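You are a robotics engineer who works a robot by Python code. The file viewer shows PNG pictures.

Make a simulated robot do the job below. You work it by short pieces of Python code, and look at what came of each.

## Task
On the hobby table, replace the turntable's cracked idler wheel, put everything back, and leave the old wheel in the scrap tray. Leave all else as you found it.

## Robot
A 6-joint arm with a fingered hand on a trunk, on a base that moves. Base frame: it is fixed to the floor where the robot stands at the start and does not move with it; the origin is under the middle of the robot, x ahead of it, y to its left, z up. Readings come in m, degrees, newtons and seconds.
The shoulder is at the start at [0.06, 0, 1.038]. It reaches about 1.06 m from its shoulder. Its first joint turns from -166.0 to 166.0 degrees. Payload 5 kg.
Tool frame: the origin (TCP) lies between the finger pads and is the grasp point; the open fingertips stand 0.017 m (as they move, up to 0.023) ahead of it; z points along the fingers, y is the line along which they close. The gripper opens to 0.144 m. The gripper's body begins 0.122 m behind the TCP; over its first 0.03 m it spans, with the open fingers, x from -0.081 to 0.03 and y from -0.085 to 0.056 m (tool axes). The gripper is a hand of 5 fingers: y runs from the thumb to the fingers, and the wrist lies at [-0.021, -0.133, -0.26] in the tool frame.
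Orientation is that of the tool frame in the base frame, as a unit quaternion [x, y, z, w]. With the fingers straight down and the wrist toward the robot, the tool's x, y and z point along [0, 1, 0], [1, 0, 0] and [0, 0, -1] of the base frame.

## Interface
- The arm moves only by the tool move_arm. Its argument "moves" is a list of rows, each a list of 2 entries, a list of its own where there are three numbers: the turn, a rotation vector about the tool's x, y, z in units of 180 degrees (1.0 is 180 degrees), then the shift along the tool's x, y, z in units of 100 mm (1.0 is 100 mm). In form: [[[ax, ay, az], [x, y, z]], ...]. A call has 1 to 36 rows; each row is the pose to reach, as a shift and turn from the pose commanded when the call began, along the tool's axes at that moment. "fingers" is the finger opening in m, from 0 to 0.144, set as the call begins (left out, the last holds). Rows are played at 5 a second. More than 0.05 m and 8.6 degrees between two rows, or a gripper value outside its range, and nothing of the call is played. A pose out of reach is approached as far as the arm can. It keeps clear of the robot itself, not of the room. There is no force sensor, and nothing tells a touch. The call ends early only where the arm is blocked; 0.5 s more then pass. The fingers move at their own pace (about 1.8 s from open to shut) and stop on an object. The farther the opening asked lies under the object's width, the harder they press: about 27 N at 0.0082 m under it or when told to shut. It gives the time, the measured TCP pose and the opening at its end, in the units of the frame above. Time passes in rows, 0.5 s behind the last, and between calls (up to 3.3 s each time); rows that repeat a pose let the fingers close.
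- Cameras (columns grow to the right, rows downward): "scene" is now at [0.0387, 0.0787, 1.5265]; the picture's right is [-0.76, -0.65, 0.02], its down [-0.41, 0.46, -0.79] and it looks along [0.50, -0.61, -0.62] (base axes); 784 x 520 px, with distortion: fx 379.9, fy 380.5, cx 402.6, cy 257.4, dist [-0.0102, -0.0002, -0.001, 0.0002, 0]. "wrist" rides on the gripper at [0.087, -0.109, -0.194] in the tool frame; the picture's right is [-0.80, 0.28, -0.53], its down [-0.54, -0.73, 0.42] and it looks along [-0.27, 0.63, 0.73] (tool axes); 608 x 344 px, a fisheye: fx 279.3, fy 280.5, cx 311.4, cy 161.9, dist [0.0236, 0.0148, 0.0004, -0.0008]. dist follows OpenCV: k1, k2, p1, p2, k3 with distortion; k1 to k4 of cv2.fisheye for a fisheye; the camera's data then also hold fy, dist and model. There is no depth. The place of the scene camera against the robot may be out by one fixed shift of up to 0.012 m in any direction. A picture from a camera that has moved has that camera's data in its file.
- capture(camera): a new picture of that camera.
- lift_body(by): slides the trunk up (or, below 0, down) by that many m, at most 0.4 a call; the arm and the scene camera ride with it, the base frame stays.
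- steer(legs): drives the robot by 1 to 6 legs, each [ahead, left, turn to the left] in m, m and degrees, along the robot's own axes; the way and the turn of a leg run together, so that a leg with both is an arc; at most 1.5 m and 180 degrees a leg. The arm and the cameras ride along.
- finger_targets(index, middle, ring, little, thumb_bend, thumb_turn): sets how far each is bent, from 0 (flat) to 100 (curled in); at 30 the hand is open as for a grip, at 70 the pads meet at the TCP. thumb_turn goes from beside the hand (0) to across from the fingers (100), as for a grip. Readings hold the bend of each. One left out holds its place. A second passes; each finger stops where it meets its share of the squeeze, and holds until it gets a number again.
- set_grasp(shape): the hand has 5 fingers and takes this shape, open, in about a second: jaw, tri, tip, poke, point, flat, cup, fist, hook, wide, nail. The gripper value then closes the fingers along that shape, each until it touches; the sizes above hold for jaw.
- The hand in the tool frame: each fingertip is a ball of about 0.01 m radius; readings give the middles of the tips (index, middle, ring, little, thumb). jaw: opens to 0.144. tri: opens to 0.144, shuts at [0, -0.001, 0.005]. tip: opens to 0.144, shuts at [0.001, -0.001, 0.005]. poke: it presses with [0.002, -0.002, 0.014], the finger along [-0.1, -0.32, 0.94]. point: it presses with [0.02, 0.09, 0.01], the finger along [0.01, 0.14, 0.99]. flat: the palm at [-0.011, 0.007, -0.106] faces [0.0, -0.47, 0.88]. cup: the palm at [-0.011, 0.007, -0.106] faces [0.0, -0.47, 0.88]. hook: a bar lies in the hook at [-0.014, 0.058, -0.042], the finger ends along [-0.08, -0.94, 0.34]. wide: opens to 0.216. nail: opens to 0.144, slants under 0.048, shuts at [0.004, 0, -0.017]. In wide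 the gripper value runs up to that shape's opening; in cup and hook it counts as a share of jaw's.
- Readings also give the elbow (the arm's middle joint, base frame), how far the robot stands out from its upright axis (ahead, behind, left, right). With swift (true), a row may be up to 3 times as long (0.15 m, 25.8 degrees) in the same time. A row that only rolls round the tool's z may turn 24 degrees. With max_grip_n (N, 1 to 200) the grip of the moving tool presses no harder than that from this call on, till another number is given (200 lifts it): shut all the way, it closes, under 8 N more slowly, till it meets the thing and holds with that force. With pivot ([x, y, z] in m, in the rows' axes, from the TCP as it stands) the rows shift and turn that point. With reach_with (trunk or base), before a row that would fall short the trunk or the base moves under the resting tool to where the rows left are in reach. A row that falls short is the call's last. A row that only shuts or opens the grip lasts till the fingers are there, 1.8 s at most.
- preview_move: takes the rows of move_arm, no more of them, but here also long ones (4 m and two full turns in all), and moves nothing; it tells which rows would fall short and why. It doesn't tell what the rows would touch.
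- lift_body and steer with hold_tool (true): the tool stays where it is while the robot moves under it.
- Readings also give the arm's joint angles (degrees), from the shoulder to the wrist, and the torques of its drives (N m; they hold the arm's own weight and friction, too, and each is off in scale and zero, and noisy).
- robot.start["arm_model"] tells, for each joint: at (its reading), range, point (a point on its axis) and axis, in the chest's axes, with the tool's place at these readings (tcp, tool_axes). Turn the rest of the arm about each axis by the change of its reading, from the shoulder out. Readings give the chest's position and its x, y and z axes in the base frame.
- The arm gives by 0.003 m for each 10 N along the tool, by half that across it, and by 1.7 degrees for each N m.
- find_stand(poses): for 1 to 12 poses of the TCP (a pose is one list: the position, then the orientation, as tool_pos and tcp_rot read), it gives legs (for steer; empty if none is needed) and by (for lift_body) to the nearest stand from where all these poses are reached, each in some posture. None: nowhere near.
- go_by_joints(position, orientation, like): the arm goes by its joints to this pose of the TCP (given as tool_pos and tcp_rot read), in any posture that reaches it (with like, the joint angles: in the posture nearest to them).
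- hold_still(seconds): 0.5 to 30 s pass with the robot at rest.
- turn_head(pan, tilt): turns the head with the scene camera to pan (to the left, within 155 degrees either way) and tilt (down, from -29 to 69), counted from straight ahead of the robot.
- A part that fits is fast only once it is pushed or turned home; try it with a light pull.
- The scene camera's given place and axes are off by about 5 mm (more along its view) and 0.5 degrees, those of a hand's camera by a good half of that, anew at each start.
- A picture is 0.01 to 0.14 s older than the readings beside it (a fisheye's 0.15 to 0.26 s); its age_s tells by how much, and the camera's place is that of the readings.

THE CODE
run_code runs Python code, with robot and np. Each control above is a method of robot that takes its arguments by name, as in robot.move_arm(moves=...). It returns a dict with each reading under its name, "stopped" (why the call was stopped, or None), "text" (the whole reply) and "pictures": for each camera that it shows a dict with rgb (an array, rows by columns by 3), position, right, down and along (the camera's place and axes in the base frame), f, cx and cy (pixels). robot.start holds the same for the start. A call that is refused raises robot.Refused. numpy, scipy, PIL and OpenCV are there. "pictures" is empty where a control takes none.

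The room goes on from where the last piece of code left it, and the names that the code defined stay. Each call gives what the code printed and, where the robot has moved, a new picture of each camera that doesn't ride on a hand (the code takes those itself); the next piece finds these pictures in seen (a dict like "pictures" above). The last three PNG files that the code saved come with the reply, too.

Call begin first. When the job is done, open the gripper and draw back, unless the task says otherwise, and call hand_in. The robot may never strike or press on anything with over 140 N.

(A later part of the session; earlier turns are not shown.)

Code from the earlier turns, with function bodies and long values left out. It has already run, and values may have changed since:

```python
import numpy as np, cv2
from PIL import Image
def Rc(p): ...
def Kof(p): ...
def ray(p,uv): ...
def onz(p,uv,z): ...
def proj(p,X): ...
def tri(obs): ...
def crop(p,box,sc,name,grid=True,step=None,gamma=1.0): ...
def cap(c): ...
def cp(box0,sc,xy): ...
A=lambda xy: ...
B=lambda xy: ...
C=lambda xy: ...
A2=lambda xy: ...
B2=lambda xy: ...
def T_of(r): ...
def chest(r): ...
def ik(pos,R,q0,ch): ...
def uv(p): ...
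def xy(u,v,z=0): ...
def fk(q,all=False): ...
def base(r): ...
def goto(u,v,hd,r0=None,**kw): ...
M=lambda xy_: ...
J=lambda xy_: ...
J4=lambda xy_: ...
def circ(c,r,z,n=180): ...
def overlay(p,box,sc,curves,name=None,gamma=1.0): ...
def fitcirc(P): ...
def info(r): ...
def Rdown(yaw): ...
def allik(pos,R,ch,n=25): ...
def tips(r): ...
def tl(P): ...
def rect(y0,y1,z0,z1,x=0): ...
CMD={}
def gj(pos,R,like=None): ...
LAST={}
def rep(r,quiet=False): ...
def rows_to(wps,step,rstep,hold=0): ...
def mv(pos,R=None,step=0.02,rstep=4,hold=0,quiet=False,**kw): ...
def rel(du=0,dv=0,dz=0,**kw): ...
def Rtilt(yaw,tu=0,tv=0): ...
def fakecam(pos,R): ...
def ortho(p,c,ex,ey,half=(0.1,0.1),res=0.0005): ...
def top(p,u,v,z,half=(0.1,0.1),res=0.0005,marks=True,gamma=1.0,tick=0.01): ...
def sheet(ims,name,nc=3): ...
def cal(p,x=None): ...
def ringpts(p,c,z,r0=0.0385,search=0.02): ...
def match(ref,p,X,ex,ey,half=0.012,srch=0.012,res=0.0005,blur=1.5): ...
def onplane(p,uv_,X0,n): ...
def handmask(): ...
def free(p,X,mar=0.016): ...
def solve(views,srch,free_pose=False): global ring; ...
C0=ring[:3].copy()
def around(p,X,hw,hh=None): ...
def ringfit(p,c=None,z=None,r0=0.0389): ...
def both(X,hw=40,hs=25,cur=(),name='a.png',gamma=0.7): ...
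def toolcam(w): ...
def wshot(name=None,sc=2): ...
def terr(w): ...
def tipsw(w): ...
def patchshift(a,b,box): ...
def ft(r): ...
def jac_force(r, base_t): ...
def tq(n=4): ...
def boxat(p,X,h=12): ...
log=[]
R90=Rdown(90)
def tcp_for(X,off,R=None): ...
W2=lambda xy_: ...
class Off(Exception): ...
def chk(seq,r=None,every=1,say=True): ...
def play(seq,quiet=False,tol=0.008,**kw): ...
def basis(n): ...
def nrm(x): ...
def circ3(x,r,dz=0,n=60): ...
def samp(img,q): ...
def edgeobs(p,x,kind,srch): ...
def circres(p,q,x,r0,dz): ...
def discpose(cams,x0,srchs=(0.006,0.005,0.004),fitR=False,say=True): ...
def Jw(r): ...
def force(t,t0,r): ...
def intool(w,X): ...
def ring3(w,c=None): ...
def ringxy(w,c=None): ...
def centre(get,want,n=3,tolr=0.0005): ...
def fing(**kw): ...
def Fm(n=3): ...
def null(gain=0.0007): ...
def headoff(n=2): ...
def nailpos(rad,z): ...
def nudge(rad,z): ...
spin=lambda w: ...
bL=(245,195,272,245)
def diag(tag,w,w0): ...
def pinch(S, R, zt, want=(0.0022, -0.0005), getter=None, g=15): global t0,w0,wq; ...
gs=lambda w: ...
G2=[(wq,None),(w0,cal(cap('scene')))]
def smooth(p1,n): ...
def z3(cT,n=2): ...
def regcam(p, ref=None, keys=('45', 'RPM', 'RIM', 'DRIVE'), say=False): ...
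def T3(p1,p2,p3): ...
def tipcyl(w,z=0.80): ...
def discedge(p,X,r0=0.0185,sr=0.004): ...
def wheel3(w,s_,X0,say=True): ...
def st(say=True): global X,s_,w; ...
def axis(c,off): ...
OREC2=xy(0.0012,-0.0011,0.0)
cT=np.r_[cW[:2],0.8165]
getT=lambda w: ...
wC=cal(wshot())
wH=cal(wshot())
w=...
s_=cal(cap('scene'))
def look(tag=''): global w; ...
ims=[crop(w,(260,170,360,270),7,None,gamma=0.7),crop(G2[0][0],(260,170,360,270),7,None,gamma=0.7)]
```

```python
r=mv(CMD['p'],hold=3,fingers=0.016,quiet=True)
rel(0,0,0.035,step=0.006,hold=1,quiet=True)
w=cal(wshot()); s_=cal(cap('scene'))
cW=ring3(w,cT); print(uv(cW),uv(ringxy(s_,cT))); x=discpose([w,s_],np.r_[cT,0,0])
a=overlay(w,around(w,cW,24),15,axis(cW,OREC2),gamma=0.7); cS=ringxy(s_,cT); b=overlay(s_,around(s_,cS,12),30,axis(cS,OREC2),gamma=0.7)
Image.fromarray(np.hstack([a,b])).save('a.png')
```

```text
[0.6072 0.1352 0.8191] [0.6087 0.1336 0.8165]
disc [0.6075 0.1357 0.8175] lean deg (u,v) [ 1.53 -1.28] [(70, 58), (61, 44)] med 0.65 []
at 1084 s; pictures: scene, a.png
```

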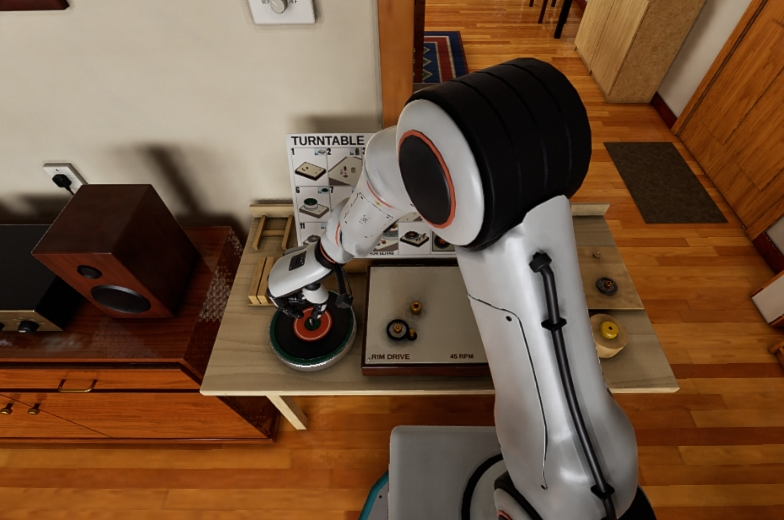

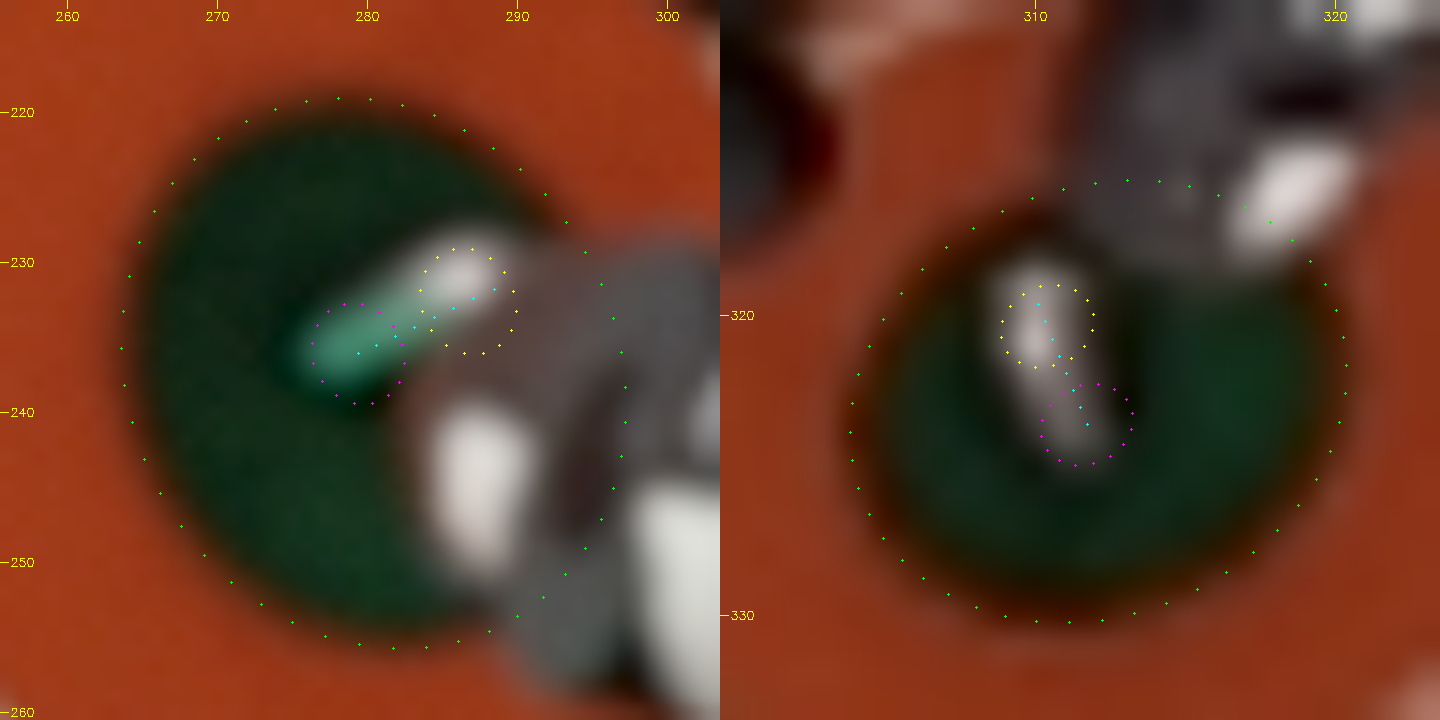

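```python
OREC2=xy(0.0014,-0.0015,0.0)
cT=xy(0.6076,0.1348,0.8172); S=cT-OREC2
mv(CMD['p'],hold=3,fingers=0.008,quiet=True)
pT=pinch(S,R90,(0.0175,0.016,0.0147),want=(0.0012,-0.0005),getter=getT)
look('down')
def cmp_(w,g=None):
    g=g or G2[0][0]
    sheet([crop(w,(275,190,335,250),12,None,gamma=0.7),crop(g,(275,190,335,250),12,None,gamma=0.7)],'a.png',2)
cmp_(w)
```

```text
in tool [ 1.699  -0.9863 20.9253]
0.0175 [-0.1 -0.   0.1] [1.4, 13.3, 5.7] [0.0, -15.9, 3.4] [ 1.1884 -0.8789 17.6236]
0.016 [0.4 1.  1.8] [1.6, 14.2, 5.9] [0.0, -15.9, 3.4] [ 1.0188 -0.9501 17.6081]
0.0147 [0.3 1.9 5.6] [1.6, 14.2, 5.9] [0.0, -15.9, 3.4] [ 0.8529 -1.0789 17.807 ]
down [0.6069 0.1363 0.8319] [-0.3  0.4  7.2] label [-0.59  2.03] thumb [-0.43  1.  ] [ 0.9 -0.9 17.3] 0.009 [0.1, 14.2, 6.4] [0.0, -15.9, 3.4]
at 1099 s; pictures: scene, a.png
```

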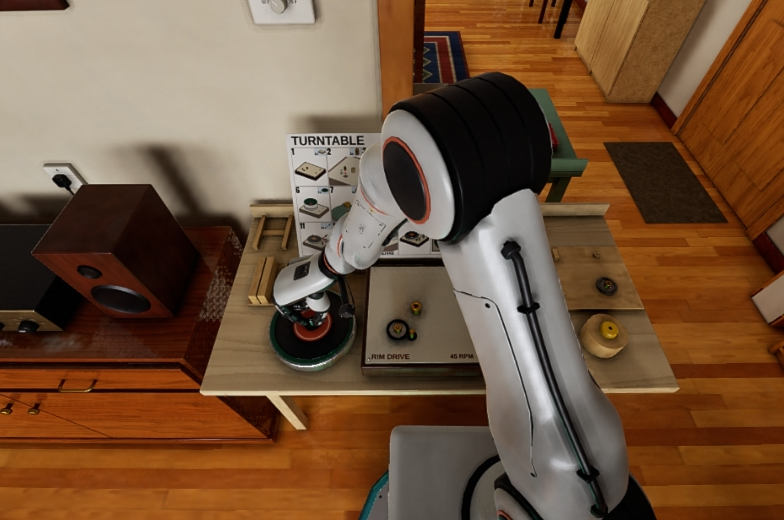

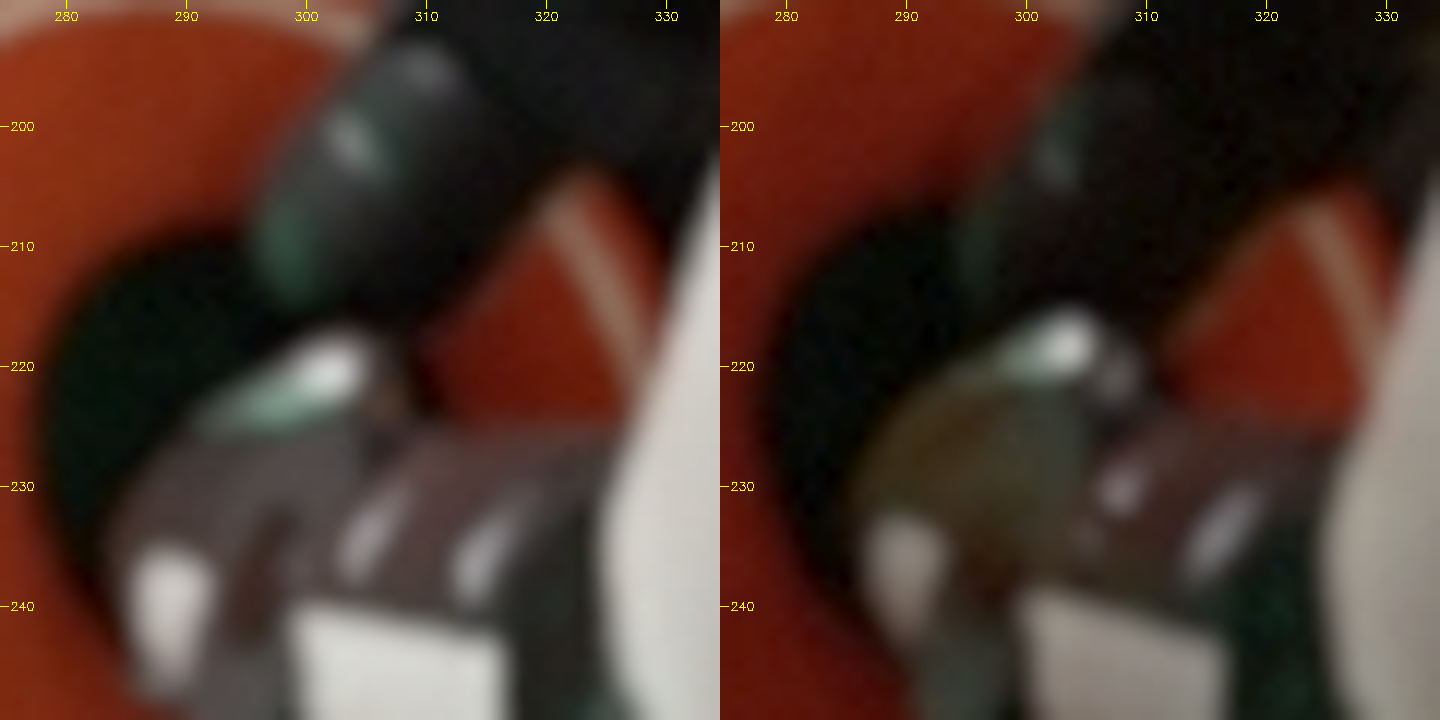

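```python
r=mv(CMD['p'],hold=6,fingers=0.003,quiet=True)
look('closed'); cmp_(w)
```

```text
closed [0.6069 0.1363 0.8319] [ 0.9 -0.4  1.4] label [0.93 0.17] thumb [ 0.56 -1.91] [ 0.8  0.4 15.3] 0.0079 [2.0, 10.2, 5.2] [-0.4, -11.8, 3.2]
at 1102 s; pictures: scene, a.png
```

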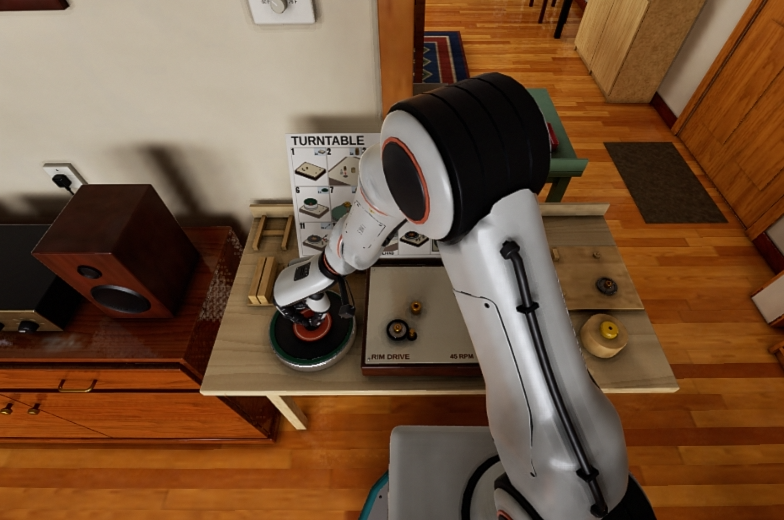

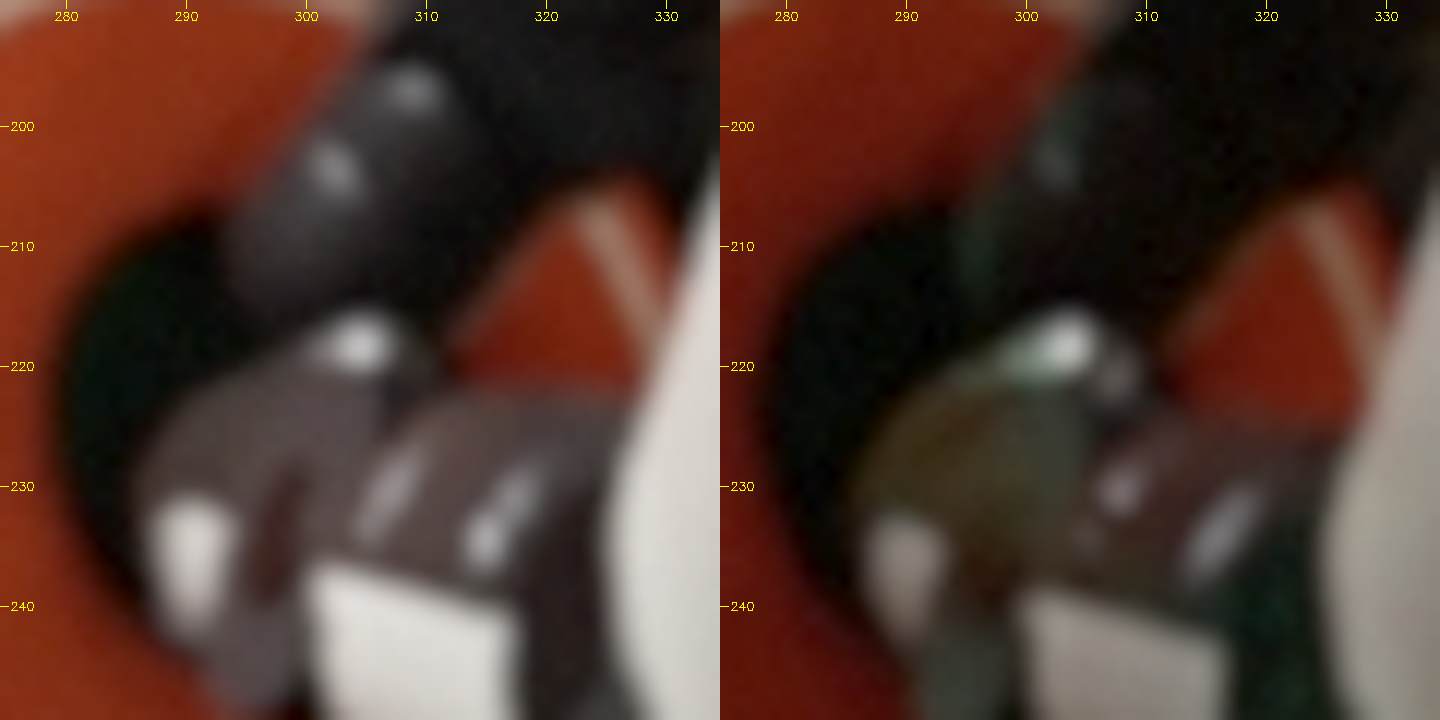

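```python
wC=w
for k in range(4):
    rel(0,0,0.0022,step=0.001,quiet=True); look('lift')
for k in range(6):
    robot.hold_still(seconds=3); look('hold %.0f'%LAST['r']['time_s'])
s_=cal(cap('scene'))
x=discpose([w,s_],np.r_[cT+[0,0,0.005],0,0])
cmp_(w,G2[3][0])
```

```text
lift [0.6069 0.1363 0.8341] [ 0.7 -0.1 -2.6] label [0.44 0.23] thumb [ 0.13 -1.86] [ 1.   0.4 16. ] 0.0079 [2.0, 10.2, 5.2] [1.0, -12.1, 2.9]
lift [0.6069 0.1363 0.8363] [ 0.2  0.8 -7.6] label [-0.22  0.75] thumb [ 0.08 -2.49] [ 1.1  0.1 17.1] 0.0058 [2.2, 11.3, 4.4] [1.1, -12.2, 3.5]
lift [0.6069 0.1363 0.8385] [ 0.6  1.  -7.4] label [-0.71  1.64] thumb [-0.09 -2.77] [ 0.7  0.2 19.2] 0.0063 [2.3, 10.9, 5.7] [1.4, -12.5, 4.3]
lift [0.6069 0.1363 0.8407] [-0.4  0.6 -1.4] label [-1.42  3.27] thumb [-0.12 -2.46] [-0.2  0.3 23.1] 0.0074 [2.2, 11.4, 5.1] [0.5, -11.3, 4.4]
hold 1110 [0.6069 0.1363 0.8407] [-0.1  0.6 -1.1] label [-1.12  3.37] thumb [ 0.17 -2.75] [-0.4  0.4 23. ] 0.007 [2.2, 11.4, 5.1] [0.5, -11.3, 4.4]
hold 1114 [0.6069 0.1363 0.8407] [-0.2  0.8  0.3] label [-1.19  3.8 ] thumb [ 0.18 -2.91] [-0.5  0.1 23.2] 0.0058 [2.2, 11.4, 5.1] [-0.2, -11.5, 4.5]
hold 1118 [0.6069 0.1363 0.8407] [-0.3  0.4  0.7] label [-1.21  3.8 ] thumb [ 0.16 -2.91] [-0.5  0.1 23.2] 0.0058 [2.2, 11.4, 5.1] [-0.2, -11.5, 4.5]
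hold 1122 [0.6069 0.1363 0.8407] [-0.7 -0.2  1.5] label [-1.21  3.81] thumb [ 0.18 -2.91] [-0.5  0.1 23.3] 0.0058 [2.2, 11.4, 5.1] [-0.2, -11.5, 4.5]
hold 1126 [0.6069 0.1363 0.8407] [-0.1  0.9  0. ] label [-1.19  3.84] thumb [ 0.18 -2.93] [-0.5  0.1 23.2] 0.0058 [2.2, 11.4, 5.1] [-0.2, -11.5, 4.5]
hold 1130 [0.6069 0.1363 0.8407] [-0.2  0.6  0.6] label [-1.2   3.82] thumb [ 0.17 -2.93] [-0.5  0.1 23.3] 0.0058 [2.2, 11.4, 5.1] [-0.2, -11.5, 4.5]
disc [0.6085 0.1365 0.8165] lean deg (u,v) [ 1.5  -0.67] [(65, 53), (61, 48)] med 0.44 []
at 1134 s; pictures: scene, a.png
```

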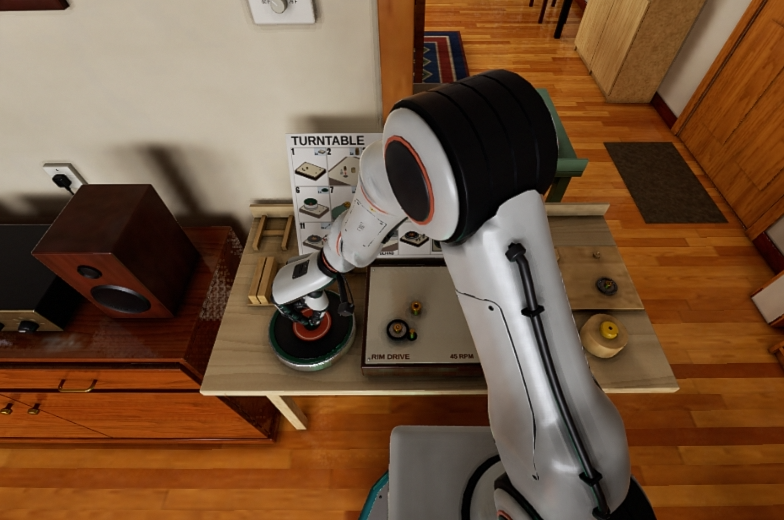

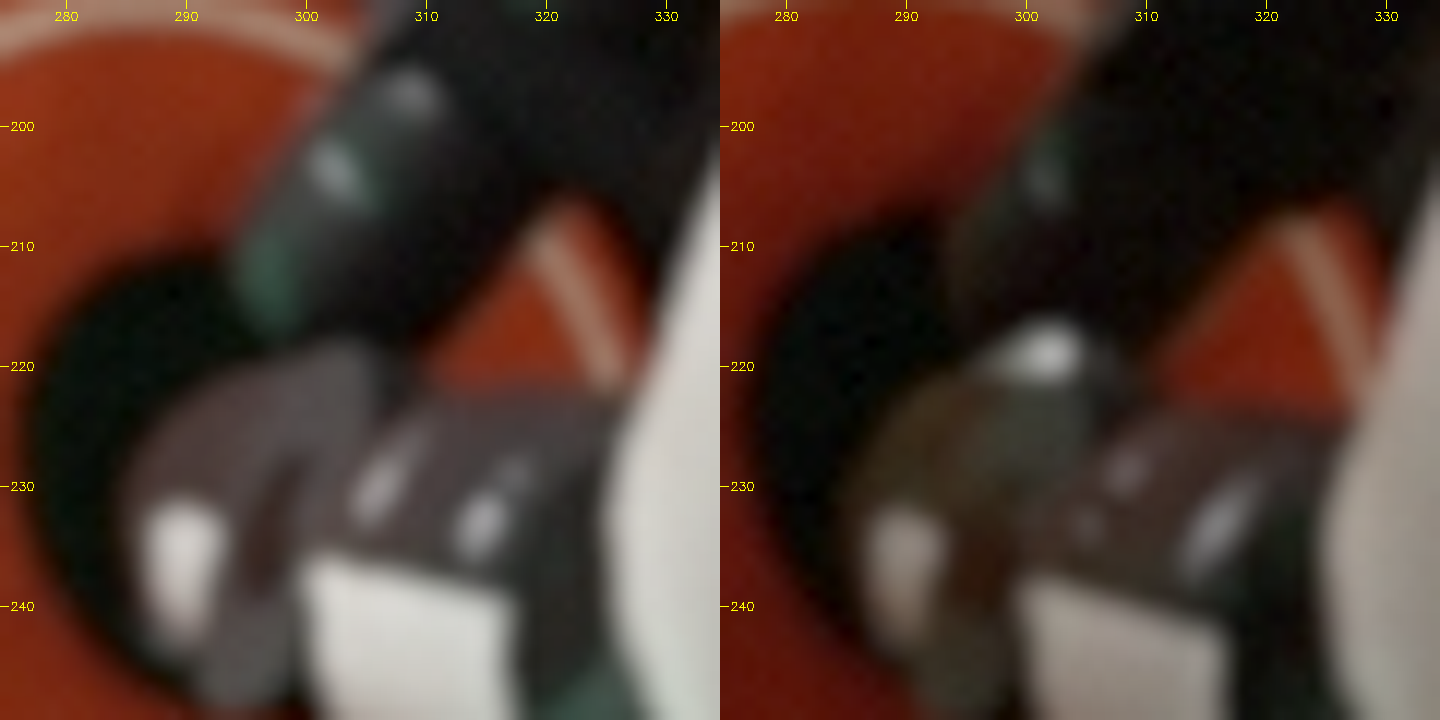

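```python
def row(n,g):
    r=g['r']; T=np.array(r['fingertips'])
    print(n,r['time_s'],uv(g['tool'][0]).round(4),'w',r['width'],'d',round(np.linalg.norm(T[0]-T[4])*1000,1),r['bend'][0],r['bend'][4],'label',patchshift(G2[0][0],g,bL),'thumb',patchshift(G2[0][0],g,(292,228,322,256)),'index',patchshift(G2[0][0],g,(296,180,326,212)))
for i,g in enumerate(log): row('log%d'%i,g)
for i,g in enumerate(G2): row('G%d'%i,g[0])
for n in ['wL','wT','wRel0','wRel','wH','wC','w']:
    try: row(n,globals()[n])
    except Exception as ex: print(n,ex)
```

```text
] thumb None index [-2.84  4.17]
log29 421.7 [ 0.6292 -0.104   0.9147] w 0.0015 d 13.0 72.0 71.0 label [4.52 1.57] thumb None index [-2.78  4.2 ]
log30 457.3 [ 0.6308 -0.1047  0.899 ] w 0.0035 d 23.0 69.0 69.0 label [ 0.5  -0.59] thumb [ 0.63 -2.84] index [ 0.2  -0.09]
log31 459.4 [ 0.6313 -0.1045  0.9023] w 0.0036 d 22.5 69.0 69.0 label [ 0.56 -0.2 ] thumb [ 0.93 -2.97] index [0.12 0.27]
log32 469.4 [ 0.6293 -0.1053  0.9076] w 0.0 d 15.9 70.0 71.0 label [1.45 3.73] thumb [ 0.61 -7.29] index [-2.13  4.17]
log33 471.7 [ 0.6293 -0.1053  0.9076] w 0.0 d 15.9 70.0 71.0 label [1.45 3.75] thumb [ 0.61 -7.31] index [-2.16  4.16]
log34 487.6 [ 0.6334 -0.1045  0.8764] w 0.0007 d 23.0 74.0 55.0 label [ 8.68 -9.04] thumb None index None
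log35 489.5 [ 0.6325 -0.1054  0.8804] w 0.0 d 23.0 74.0 55.0 label [ 7.94 -8.34] thumb None index None
log36 492.5 [ 0.6325 -0.1053  0.8806] w 0.0 d 22.4 74.0 55.0 label [ 7.72 -7.96] thumb None index None
log37 495.5 [ 0.6325 -0.1053  0.8806] w 0.0 d 22.4 74.0 55.0 label [ 7.73 -7.94] thumb None index None
log38 498.5 [ 0.6325 -0.1053  0.8806] w 0.0 d 22.4 74.0 55.0 label [ 7.73 -7.92] thumb None index None
log39 501.5 [ 0.6325 -0.1053  0.8806] w 0.0 d 22.4 74.0 55.0 label [ 7.72 -7.92] thumb None index None
log40 504.5 [ 0.6326 -0.1054  0.8806] w 0.0 d 22.4 74.0 55.0 label [ 7.72 -7.89] thumb None index None
log41 507.5 [ 0.6326 -0.1054  0.8806] w 0.0 d 22.4 74.0 55.0 label [ 7.71 -7.91] thumb None index None
log42 508.4 [ 0.633  -0.104   0.8824] w 0.0 d 23.6 74.0 55.0 label [ 7.43 -7.5 ] thumb None index None
log43 511.1 [ 0.633  -0.1038  0.8827] w 0.0 d 21.1 74.0 56.0 label [ 7.34 -7.7 ] thumb None index None
log44 513.8 [ 0.6325 -0.1078  0.8872] w 0.0 d 12.9 76.0 57.0 label [ 9.76 -7.26] thumb None index None
log45 554.1 [ 0.6268 -0.1055  0.8999] w 0.0099 d 25.6 68.0 70.0 label [4.55 2.58] thumb [-0.09 -4.41] index [-0.83  1.23]
log46 555.4 [ 0.6273 -0.1044  0.8997] w 0.0113 d 26.7 67.0 70.0 label [4.9  1.89] thumb [0.94 1.23] index [-0.64  0.78]
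log47 556.6 [ 0.6268 -0.1057  0.8996] w 0.0054 d 20.4 67.0 70.0 label [ 6.33 -0.88] thumb [ 1.03 -7.28] index [-0.29  0.29]
log48 558.9 [ 0.6259 -0.1077  0.9001] w 0.0051 d 18.7 67.0 70.0 label [ 7.12 -0.65] thumb None index [-0.11 -0.22]
log49 559.9 [ 0.6258 -0.1079  0.9002] w 0.0019 d 16.7 66.0 74.0 label [ 8.46 -1.85] thumb [ 1.16 -6.24] index [ 0.05 -0.85]
log50 562.3 [ 0.6247 -0.1079  0.9   ] w 0.0 d 15.3 65.0 74.0 label [7.92 0.14] thumb None index [-0.19 -0.52]
log51 563.6 [ 0.6243 -0.1103  0.8997] w 0.0033 d 18.5 66.0 72.0 label [ 7.79 -5.83] thumb None index [ 2.01 -4.14]
log52 565.5 [ 0.6241 -0.11    0.8987] w 0.0026 d 16.4 68.0 73.0 label [ 8.1  -4.68] thumb [ 2.08 -6.21] index [ 2.5  -3.93]
log53 570.8 [ 0.6222 -0.1079  0.9012] w 0.0003 d 14.3 68.0 73.0 label [ 8.81 -3.82] thumb [ 2.35 -7.95] index [ 1.83 -2.66]
log54 571.9 [ 0.6232 -0.1087  0.9039] w 0.0 d 14.9 66.0 74.0 label [ 6.76 -1.95] thumb None index [ 0.46 -1.14]
log55 573.0 [ 0.6237 -0.1086  0.9073] w 0.0 d 15.0 67.0 74.0 label [ 4.22 -0.88] thumb None index [-0.63  0.13]
log56 576.0 [ 0.6227 -0.1079  0.9072] w 0.0001 d 15.9 66.0 74.0 label [ 5.51 -1.63] thumb None index [-0.24 -0.65]
log57 579.0 [ 0.623  -0.108   0.9074] w 0.0 d 14.9 67.0 74.0 label [ 4.57 -1.51] thumb [25.75  3.25] index [-0.16 -0.25]
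log58 582.0 [ 0.6232 -0.1078  0.9073] w 0.0 d 15.2 67.0 74.0 label [ 5.03 -1.33] thumb None index [-0.19 -0.27]
log59 585.0 [ 0.6228 -0.1079  0.9073] w 0.0001 d 15.9 66.0 74.0 label [ 5.38 -1.67] thumb None index [-0.18 -0.46]
log60 669.4 [ 0.6347 -0.1046  0.8977] w 0.0021 d 21.7 69.0 69.0 label [-1.25 -0.4 ] thumb [ 0.83 -3.14] index [-0.05  0.63]
log61 671.7 [ 0.6341 -0.1039  0.9033] w 0.0018 d 21.7 69.0 69.0 label [-1.99 -0.22] thumb [ 0.52 -3.67] index [-0.23  0.93]
log62 676.7 [ 0.6341 -0.1039  0.9031] w 0.0014 d 21.6 69.0 69.0 label [-2.49 -0.43] thumb [-0.02 -4.  ] index [-0.25  0.91]
log63 681.7 [ 0.6341 -0.1039  0.9031] w 0.0014 d 21.6 69.0 70.0 label [-2.48 -0.23] thumb [ 0.12 -4.14] index [-0.34  0.96]
log64 686.7 [ 0.6341 -0.1039  0.9031] w 0.002 d 23.0 69.0 69.0 label [-2.02 -0.33] thumb [ 0.62 -3.42] index [-0.19  0.94]
log65 691.7 [ 0.6341 -0.1039  0.9031] w 0.0017 d 22.2 69.0 69.0 label [-2.41 -0.18] thumb [ 0.17 -3.66] index [-0.33  1.  ]
log66 696.7 [ 0.6341 -0.1039  0.9031] w 0.0017 d 22.2 69.0 69.0 label [-2.44 -0.19] thumb [ 0.16 -3.69] index [-0.31  1.03]
log67 701.7 [ 0.6341 -0.1039  0.9031] w 0.0013 d 22.6 69.0 70.0 label [-2.15 -0.14] thumb [ 0.75 -3.96] index [-0.33  1.01]
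log68 706.0 [ 0.6341 -0.104   0.9031] w 0.0021 d 22.4 69.0 70.0 label [-2.61 -0.48] thumb [ 0.15 -4.1 ] index [-1.01  0.65]
log69 710.3 [ 0.6341 -0.1039  0.9031] w 0.0004 d 23.2 68.0 70.0 label [-2.56 -0.41] thumb [ 0.21 -4.26] index [-0.53  1.22]
log70 714.6 [ 0.6341 -0.1039  0.903 ] w 0.0015 d 22.3 69.0 69.0 label [-2.96  0.14] thumb [ 0.15 -3.63] index [-0.4   1.38]
log71 718.9 [ 0.6343 -0.104   0.9037] w 0.0005 d 21.8 68.0 70.0 label None thumb [ 0.75 -4.01] index [-1.69  2.22]
log72 741.4 [ 0.6344 -0.1034  0.8979] w 0.0 d 23.0 68.0 69.0 label [-2.92 -0.03] thumb [ 0.26 -2.97] index [-1.    1.01]
log73 743.7 [ 0.6329 -0.1048  0.9019] w 0.0 d 22.6 68.0 69.0 label [-3.59  0.78] thumb [ 0.18 -3.09] index [-1.23  0.86]
log74 750.0 [ 0.6333 -0.1048  0.902 ] w 0.0 d 22.6 68.0 70.0 label [-4.13  0.71] thumb [-0.19 -4.46] index [-1.27  0.89]
log75 756.3 [ 0.6333 -0.1048  0.9021] w 0.0 d 23.4 68.0 70.0 label [-4.47  0.59] thumb [-0.54 -4.59] index [-1.03  0.98]
log76 762.6 [ 0.6331 -0.1047  0.902 ] w 0.0 d 21.0 68.0 70.0 label [-4.01  1.18] thumb [ 0.12 -3.77] index [0.02 1.49]
log77 768.9 [ 0.633  -0.1047  0.9019] w 0.0 d 21.1 68.0 70.0 label [-3.78  1.24] thumb [ 0.68 -3.59] index [-0.2   1.53]
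log78 789.6 [ 0.6328 -0.1038  0.8972] w 0.0063 d 23.9 70.0 68.0 label [-0.24  0.14] thumb [-0.02 -1.1 ] index [0.18 0.39]
log79 791.9 [ 0.6329 -0.1043  0.9024] w 0.0061 d 24.2 70.0 68.0 label [-0.99  0.68] thumb [-0.06 -0.95] index [-0.3  0.8]
log80 795.9 [ 0.6329 -0.1043  0.9023] w 0.0061 d 24.2 70.0 68.0 label [-0.96  0.64] thumb [-0.05 -0.94] index [-0.4   0.83]
log81 799.9 [ 0.6329 -0.1043  0.9023] w 0.0061 d 24.2 70.0 68.0 label [-0.95  0.64] thumb [-0.04 -0.97] index [-0.39  0.84]
G0 788.1 [ 0.6329 -0.1039  0.8973] w 0.0077 d 25.1 69.0 67.0 label [-0. -0.] thumb [0. 0.] index [-0.  0.]
G1 789.6 [ 0.6328 -0.1038  0.8972] w 0.0063 d 23.9 70.0 68.0 label [-0.24  0.14] thumb [-0.02 -1.1 ] index [0.18 0.39]
G2 799.9 [ 0.6329 -0.1043  0.9023] w 0.0061 d 24.2 70.0 68.0 label [-0.95  0.64] thumb [-0.04 -0.97] index [-0.39  0.84]
G3 803.6 [ 0.6339 -0.1052  0.9085] w 0.0061 d 24.2 70.0 68.0 label [-1.02  0.67] thumb [-0.06 -0.94] index [-0.64  1.21]
G4 804.8 [ 0.6337 -0.1043  0.918 ] w 0.0061 d 24.2 70.0 68.0 label [-0.97  0.65] thumb [-0.01 -0.97] index [-1.1   1.75]
G5 806.1 [ 0.6339 -0.1041  0.9267] w 0.0061 d 24.2 70.0 68.0 label [-1.01  0.68] thumb [-0.06 -0.96] index [-1.13  1.89]
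G6 807.6 [ 0.6329 -0.1049  0.939 ] w 0.0061 d 24.2 70.0 68.0 label [-0.98  0.74] thumb [-0.12 -1.01] index [-1.43  2.21]
G7 809.8 [ 0.6319 -0.1038  0.9541] w 0.0049 d 24.1 70.0 68.0 label [-1.37  1.24] thumb [-0.14 -1.46] index [-1.39  2.08]
wL 819.4 [0.6086 0.1376 0.8664] w 0.0059 d 21.9 70.0 68.0 label [-1.96  1.16] thumb [-0.37 -1.37] index [-1.02  2.33]
wT 830.2 [0.607  0.1372 0.834 ] w 0.0069 d 22.8 70.0 68.0 label [-1.46  0.77] thumb [-0.16 -1.06] index [-0.18  1.83]
wRel0 874.0 [0.6086 0.1375 0.8347] w 0.0053 d 22.3 69.0 68.0 label [-2.23  0.23] thumb [-0.03 -1.98] index [-0.95  1.55]
wRel 876.1 [0.6079 0.1373 0.8325] w 0.0094 d 25.7 69.0 67.0 label [-0.28  0.01] thumb [-0.64  2.35] index [0.75 0.22]
wH 1054.9 [0.6065 0.1359 0.8375] w 0.0 d 22.6 69.0 70.0 label [0.59 0.93] thumb [-0.01 -4.37] index [-1.77  2.36]
wC 1101.6 [0.6067 0.137  0.8326] w 0.0079 d 22.2 70.0 68.0 label [0.93 0.17] thumb [ 0.56 -1.91] index [0.27 0.73]
w 1133.6 [0.6064 0.1375 0.8408] w 0.0058 d 23.0 70.0 69.0 label [-1.2   3.82] thumb [ 0.17 -2.93] index [-2.05  4.18]
at 1134 s; pictures: none, as the robot has not moved
```

```python
def regrip(want=(0.0012,-0.0005),zt=(0.0175,0.016,0.015)):
    global cT,S
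    mv(CMD['p'],hold=3,fingers=0.016,quiet=True)
    mv(np.r_[CMD['p'][:2],0.866],step=0.006,hold=1,quiet=True)
    mv(CMD['p'],hold=2,fingers=0.008,quiet=True)
    w=cal(wshot()); s_=cal(cap('scene'))
    a=ringxy(w,cT); b=ringxy(s_,cT); cT=np.r_[(a[:2]+b[:2])/2,0.8170]; S=cT-OREC2; print('cT',uv(a),uv(b))
    pinch(S,R90,zt,want=want,getter=getT); look('down')
regrip()
r=mv(CMD['p'],hold=4,fingers=0.004,quiet=True); look('4mm')
r=mv(CMD['p'],hold=5,fingers=0.0,max_grip_n=15.5,quiet=True); look('shut'); row('w',w); cmp_(w,G2[1][0])
```

```text
cT [0.6079 0.1366 0.8172] [0.6083 0.1348 0.8172]
in tool [ 1.3815 -0.5801 21.8736]
0.0175 [ 0.3  0.3 -0.1] [2.4, 13.9, 5.5] [-0.2, -14.9, 3.8] [ 1.6683 -0.6177 17.9049]
0.016 [ 0.9 -0.6  1.2] [1.9, 13.4, 6.6] [-0.2, -14.9, 3.8] [ 1.5282  0.2327 17.0887]
0.015 [0.2 0.6 0.5] [0.9, 13.5, 6.5] [-0.5, -15.0, 4.9] [ 1.89    0.8125 16.181 ]
down [0.6079 0.1377 0.832 ] [ 0.6  0.  -0.4] label [-0.3  -0.48] thumb [ 0.21 -2.09] [ 1.8  0.8 16.4] 0.0065 [1.6, 13.2, 4.8] [0.1, -13.3, 3.7]
4mm [0.6079 0.1377 0.832 ] [ 0.9  0.1 -0.3] label [-0.5  -0.63] thumb [ 0.65 -3.29] [ 2.   0.8 16.2] 0.0049 [1.8, 11.3, 5.4] [-0.2, -11.6, 4.1]
shut [0.6079 0.1377 0.832 ] [ 0.9 -0.6  0.4] label [-0.6  -0.88] thumb [ 0.88 -3.69] [ 2.3  0.8 16. ] 0.0047 [1.8, 11.2, 5.4] [0.1, -11.4, 3.7]
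w 1156.1 [0.6077 0.1376 0.833 ] w 0.0047 d 22.7 69.0 69.0 label [-0.6  -0.88] thumb [ 0.88 -3.69] index [0.45 0.59]
at 1156 s; pictures: scene, a.png
```

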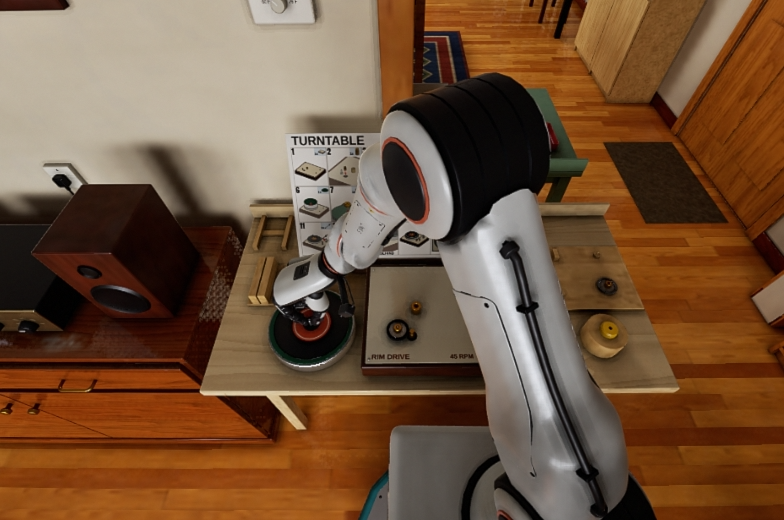

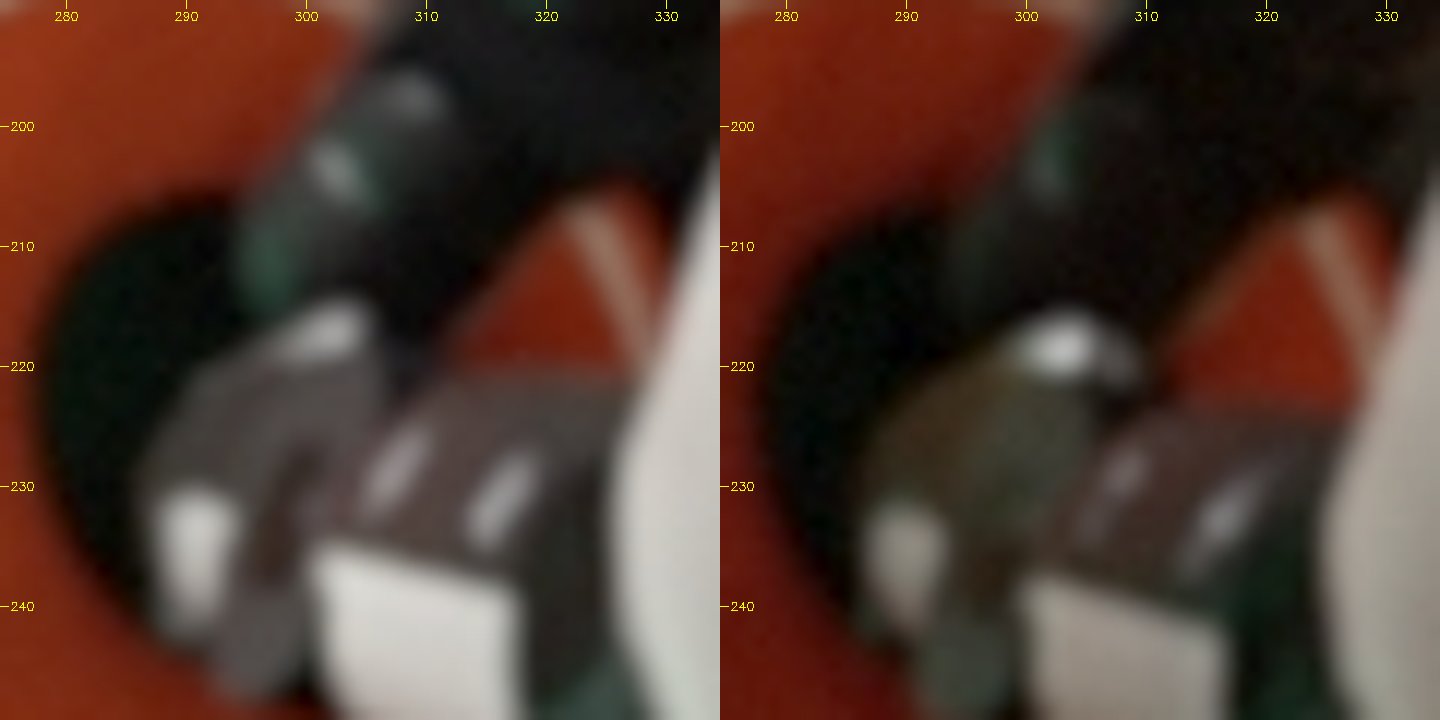

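```python
wC=w
for k in range(4):
    rel(0,0,0.0022,step=0.001,quiet=True); look('lift')
for k in range(6):
    robot.hold_still(seconds=3); look('hold %.0f'%LAST['r']['time_s'])
s_=cal(cap('scene'))
x=discpose([w,s_],np.r_[cT+[0,0,0.005],0,0])
row('w',w); cmp_(w,G2[3][0])
```

```text
lift [0.6079 0.1377 0.8342] [ 0.5 -0.  -2. ] label [-0.69 -0.89] thumb [ 0.89 -3.7 ] [ 2.3  0.9 16.3] 0.0046 [1.8, 11.2, 5.4] [0.1, -11.4, 3.7]
lift [0.6079 0.1377 0.8364] [ 0.1  0.6 -7.3] label [-1.02 -0.75] thumb [ 0.9  -3.78] [ 2.3  1.  17. ] 0.0044 [1.8, 11.2, 5.4] [0.1, -11.4, 3.7]
lift [0.6079 0.1377 0.8386] [-0.   0.2 -8.4] label [-1.39 -0.74] thumb [ 0.58 -3.82] [ 2.2  1.1 18.3] 0.0042 [1.8, 11.2, 5.4] [0.1, -11.4, 3.7]
lift [0.6079 0.1377 0.8408] [ 0.2  0.5 -8.8] label [-1.39 -0.75] thumb [ 0.6  -3.88] [ 2.1  1.3 18.8] 0.0042 [1.8, 11.2, 5.4] [0.1, -11.4, 3.7]
hold 1164 [0.6079 0.1377 0.8408] [ 0.2 -0.7 -7.3] label [-1.38 -0.2 ] thumb [ 0.9  -3.49] [ 2.2  0.5 17.8] 0.0044 [1.8, 11.2, 5.4] [-0.1, -12.1, 4.1]
hold 1168 [0.6079 0.1377 0.8408] [-0.  -0.1 -7.8] label [-1.7  -0.37] thumb [ 0.44 -3.71] [ 2.4  0.7 18.2] 0.0043 [1.8, 11.2, 5.4] [-0.1, -12.1, 4.1]
hold 1172 [0.6079 0.1377 0.8408] [ 0.3  0.  -8.2] label [-1.44 -0.3 ] thumb [ 0.87 -3.5 ] [ 2.1  0.7 18.2] 0.0043 [1.8, 11.2, 5.4] [-0.1, -12.1, 4.1]
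hold 1176 [0.6079 0.1377 0.8408] [ 0.1 -0.6 -7.1] label [-1.42 -0.28] thumb [ 0.87 -3.52] [ 2.1  0.7 18.2] 0.0043 [1.8, 11.2, 5.4] [-0.1, -12.1, 4.1]
hold 1180 [0.6079 0.1377 0.8408] [ 0.2  0.2 -8.4] label [-1.72 -0.38] thumb [ 0.43 -3.74] [ 2.4  0.7 18.2] 0.0043 [1.8, 11.2, 5.4] [-0.1, -12.1, 4.1]
hold 1184 [0.6079 0.1377 0.8408] [ 0.   0.  -8.3] label [-1.55 -0.22] thumb [ 0.8 -3.5] [ 2.3  0.5 18. ] 0.0048 [1.8, 11.2, 5.4] [-0.1, -12.1, 4.1]
disc [0.6071 0.1367 0.8197] lean deg (u,v) [1.22 0.87] [(65, 54), (59, 40)] med 0.51 []
w 1187.9 [0.6083 0.1381 0.8371] w 0.0048 d 23.4 70.0 69.0 label [-1.55 -0.22] thumb [ 0.8 -3.5] index [-0.35  1.49]
at 1188 s; pictures: scene, a.png
```

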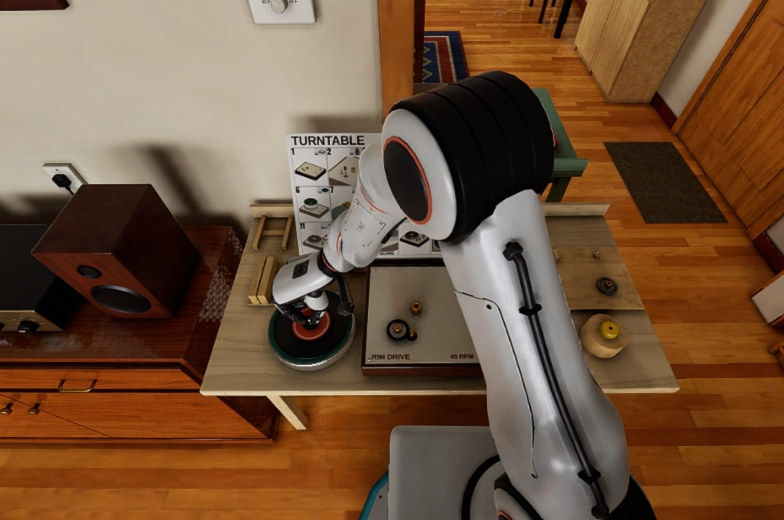

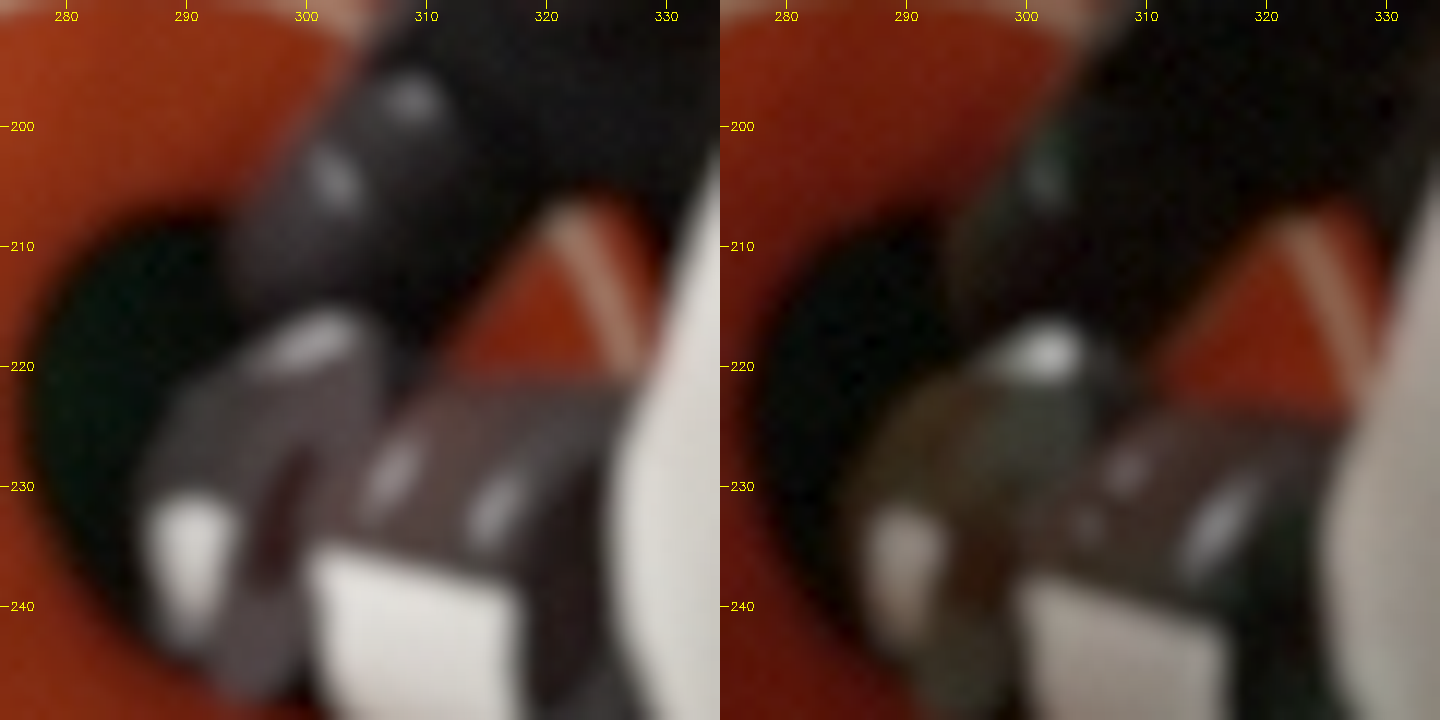

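```python
for g in G2[3:7]:
    x=discpose([g[0],g[1]],np.r_[C0[:2],g[0]['tool'][0][2]-0.016,0,0],say=False); print('golden',(intool(g[0],x[:3])*1000).round(1),np.degrees(x[3:5]).round(2))
x=discpose([w,s_],np.r_[cT+[0,0,0.003],0,0],say=False); print('now',(intool(w,x[:3])*1000).round(1))
mv(np.r_[CMD['p'][:2],0.8335],step=0.001,quiet=True); print(Fm(2).round(1))
regrip(want=(0.0009,-0.0005),zt=(0.0175,0.016,0.0147,0.0137,0.013))
cmp_(w)
```

```text
golden [ 0.3 -1.3 17.9] [ 0.62 -0.07]
golden [ 0.7 -2.3 16.3] [0.35 1.84]
golden [ 0.7 -2.3 16.5] [0.43 2.11]
golden [ 0.6 -2.3 16.9] [0.24 2.66]
now [ 1.2 -1.4 17.4]
[0.7 0.7 1.3]
cT [0.6061 0.1374 0.817 ] [0.6073 0.1351 0.817 ]
in tool [ 0.847  -0.3449 21.073 ]
0.0175 [ 0.1  0.2 -0. ] [1.2, 14.3, 6.0] [-1.6, -14.6, 3.7] [ 0.8014  0.0711 17.8098]
0.016 [0.6 0.5 1.7] [0.0, 13.2, 6.4] [-1.6, -14.6, 3.7] [ 0.7545 -0.7274 17.8863]
0.0147 [-1.5 -0.4  5.8] [0.8, 13.3, 5.4] [-0.2, -15.3, 4.7] [ 0.8661 -0.7679 17.6645]
down [0.6062 0.1382 0.8317] [-1.4 -0.4  5.7] label [-0.45  1.75] thumb [-0.6   0.34] [ 0.7 -0.4 17.9] 0.0062 [0.4, 13.6, 6.0] [0.3, -14.7, 4.5]
at 1209 s; pictures: scene, a.png
```

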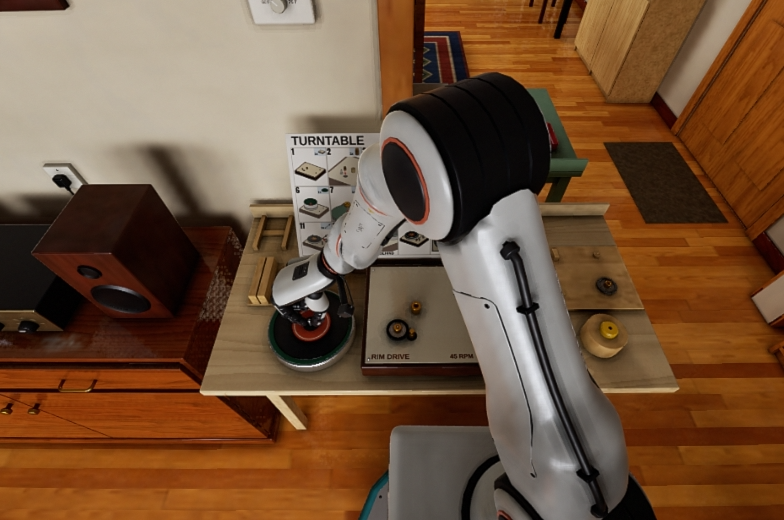

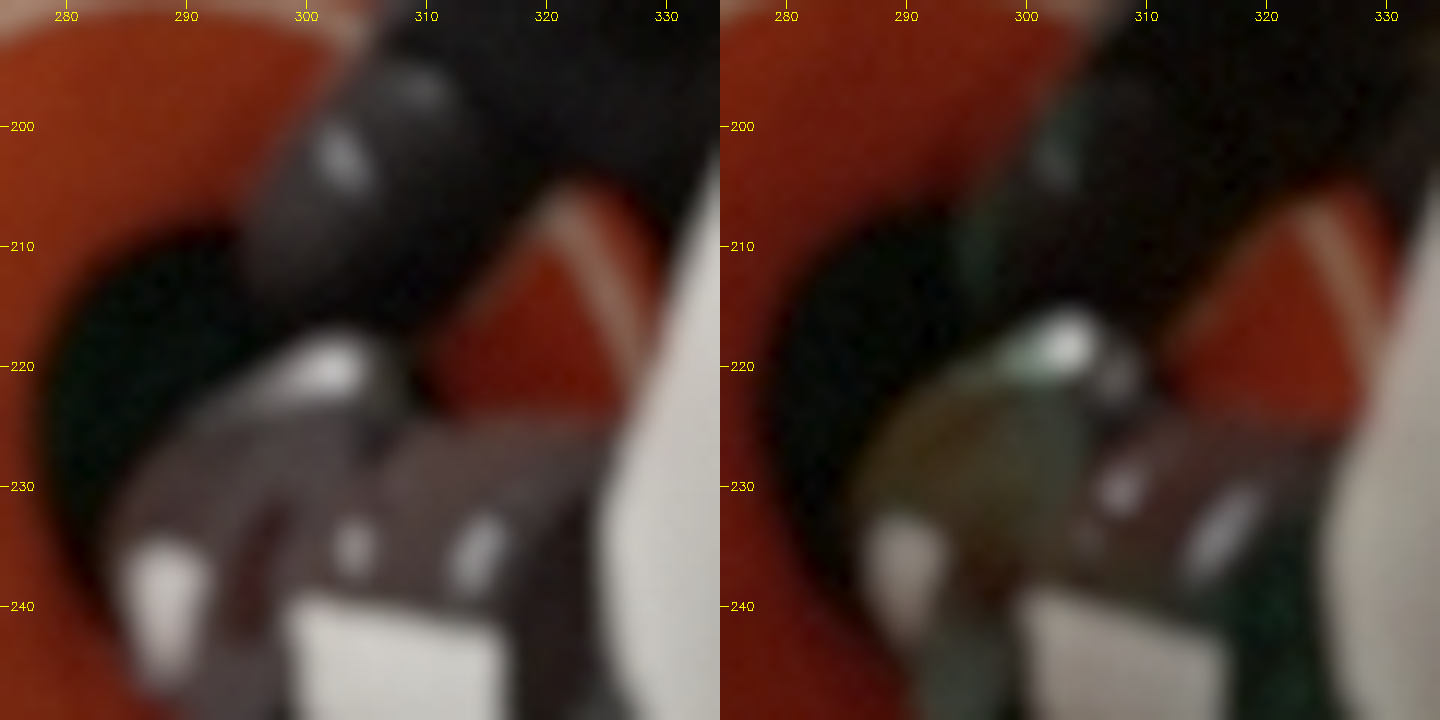

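```python
rel(0,0,-0.0007,step=0.001,quiet=True)
r=mv(CMD['p'],hold=4,fingers=0.004,quiet=True); look('4mm')
r=mv(CMD['p'],hold=5,fingers=0.0,max_grip_n=15.5,quiet=True); look('shut'); row('w',w); cmp_(w,G2[1][0])
```

```text
4mm [0.6062 0.1382 0.831 ] [0.3 0.5 2. ] label [0.71 0.93] thumb [-0.07 -1.15] [ 0.8 -0.4 15. ] 0.0059 [1.7, 11.1, 5.4] [0.0, -13.3, 3.5]
shut [0.6062 0.1382 0.831 ] [-0.   0.2  2.3] label [0.92 0.86] thumb [ 0.13 -2.62] [ 0.6 -0.1 15.4] 0.0038 [2.1, 9.7, 4.4] [0.2, -11.8, 4.1]
w 1214.8 [0.6062 0.1384 0.8325] w 0.0038 d 21.6 70.0 69.0 label [0.92 0.86] thumb [ 0.13 -2.62] index [-0.01  1.33]
at 1215 s; pictures: scene, a.png
```

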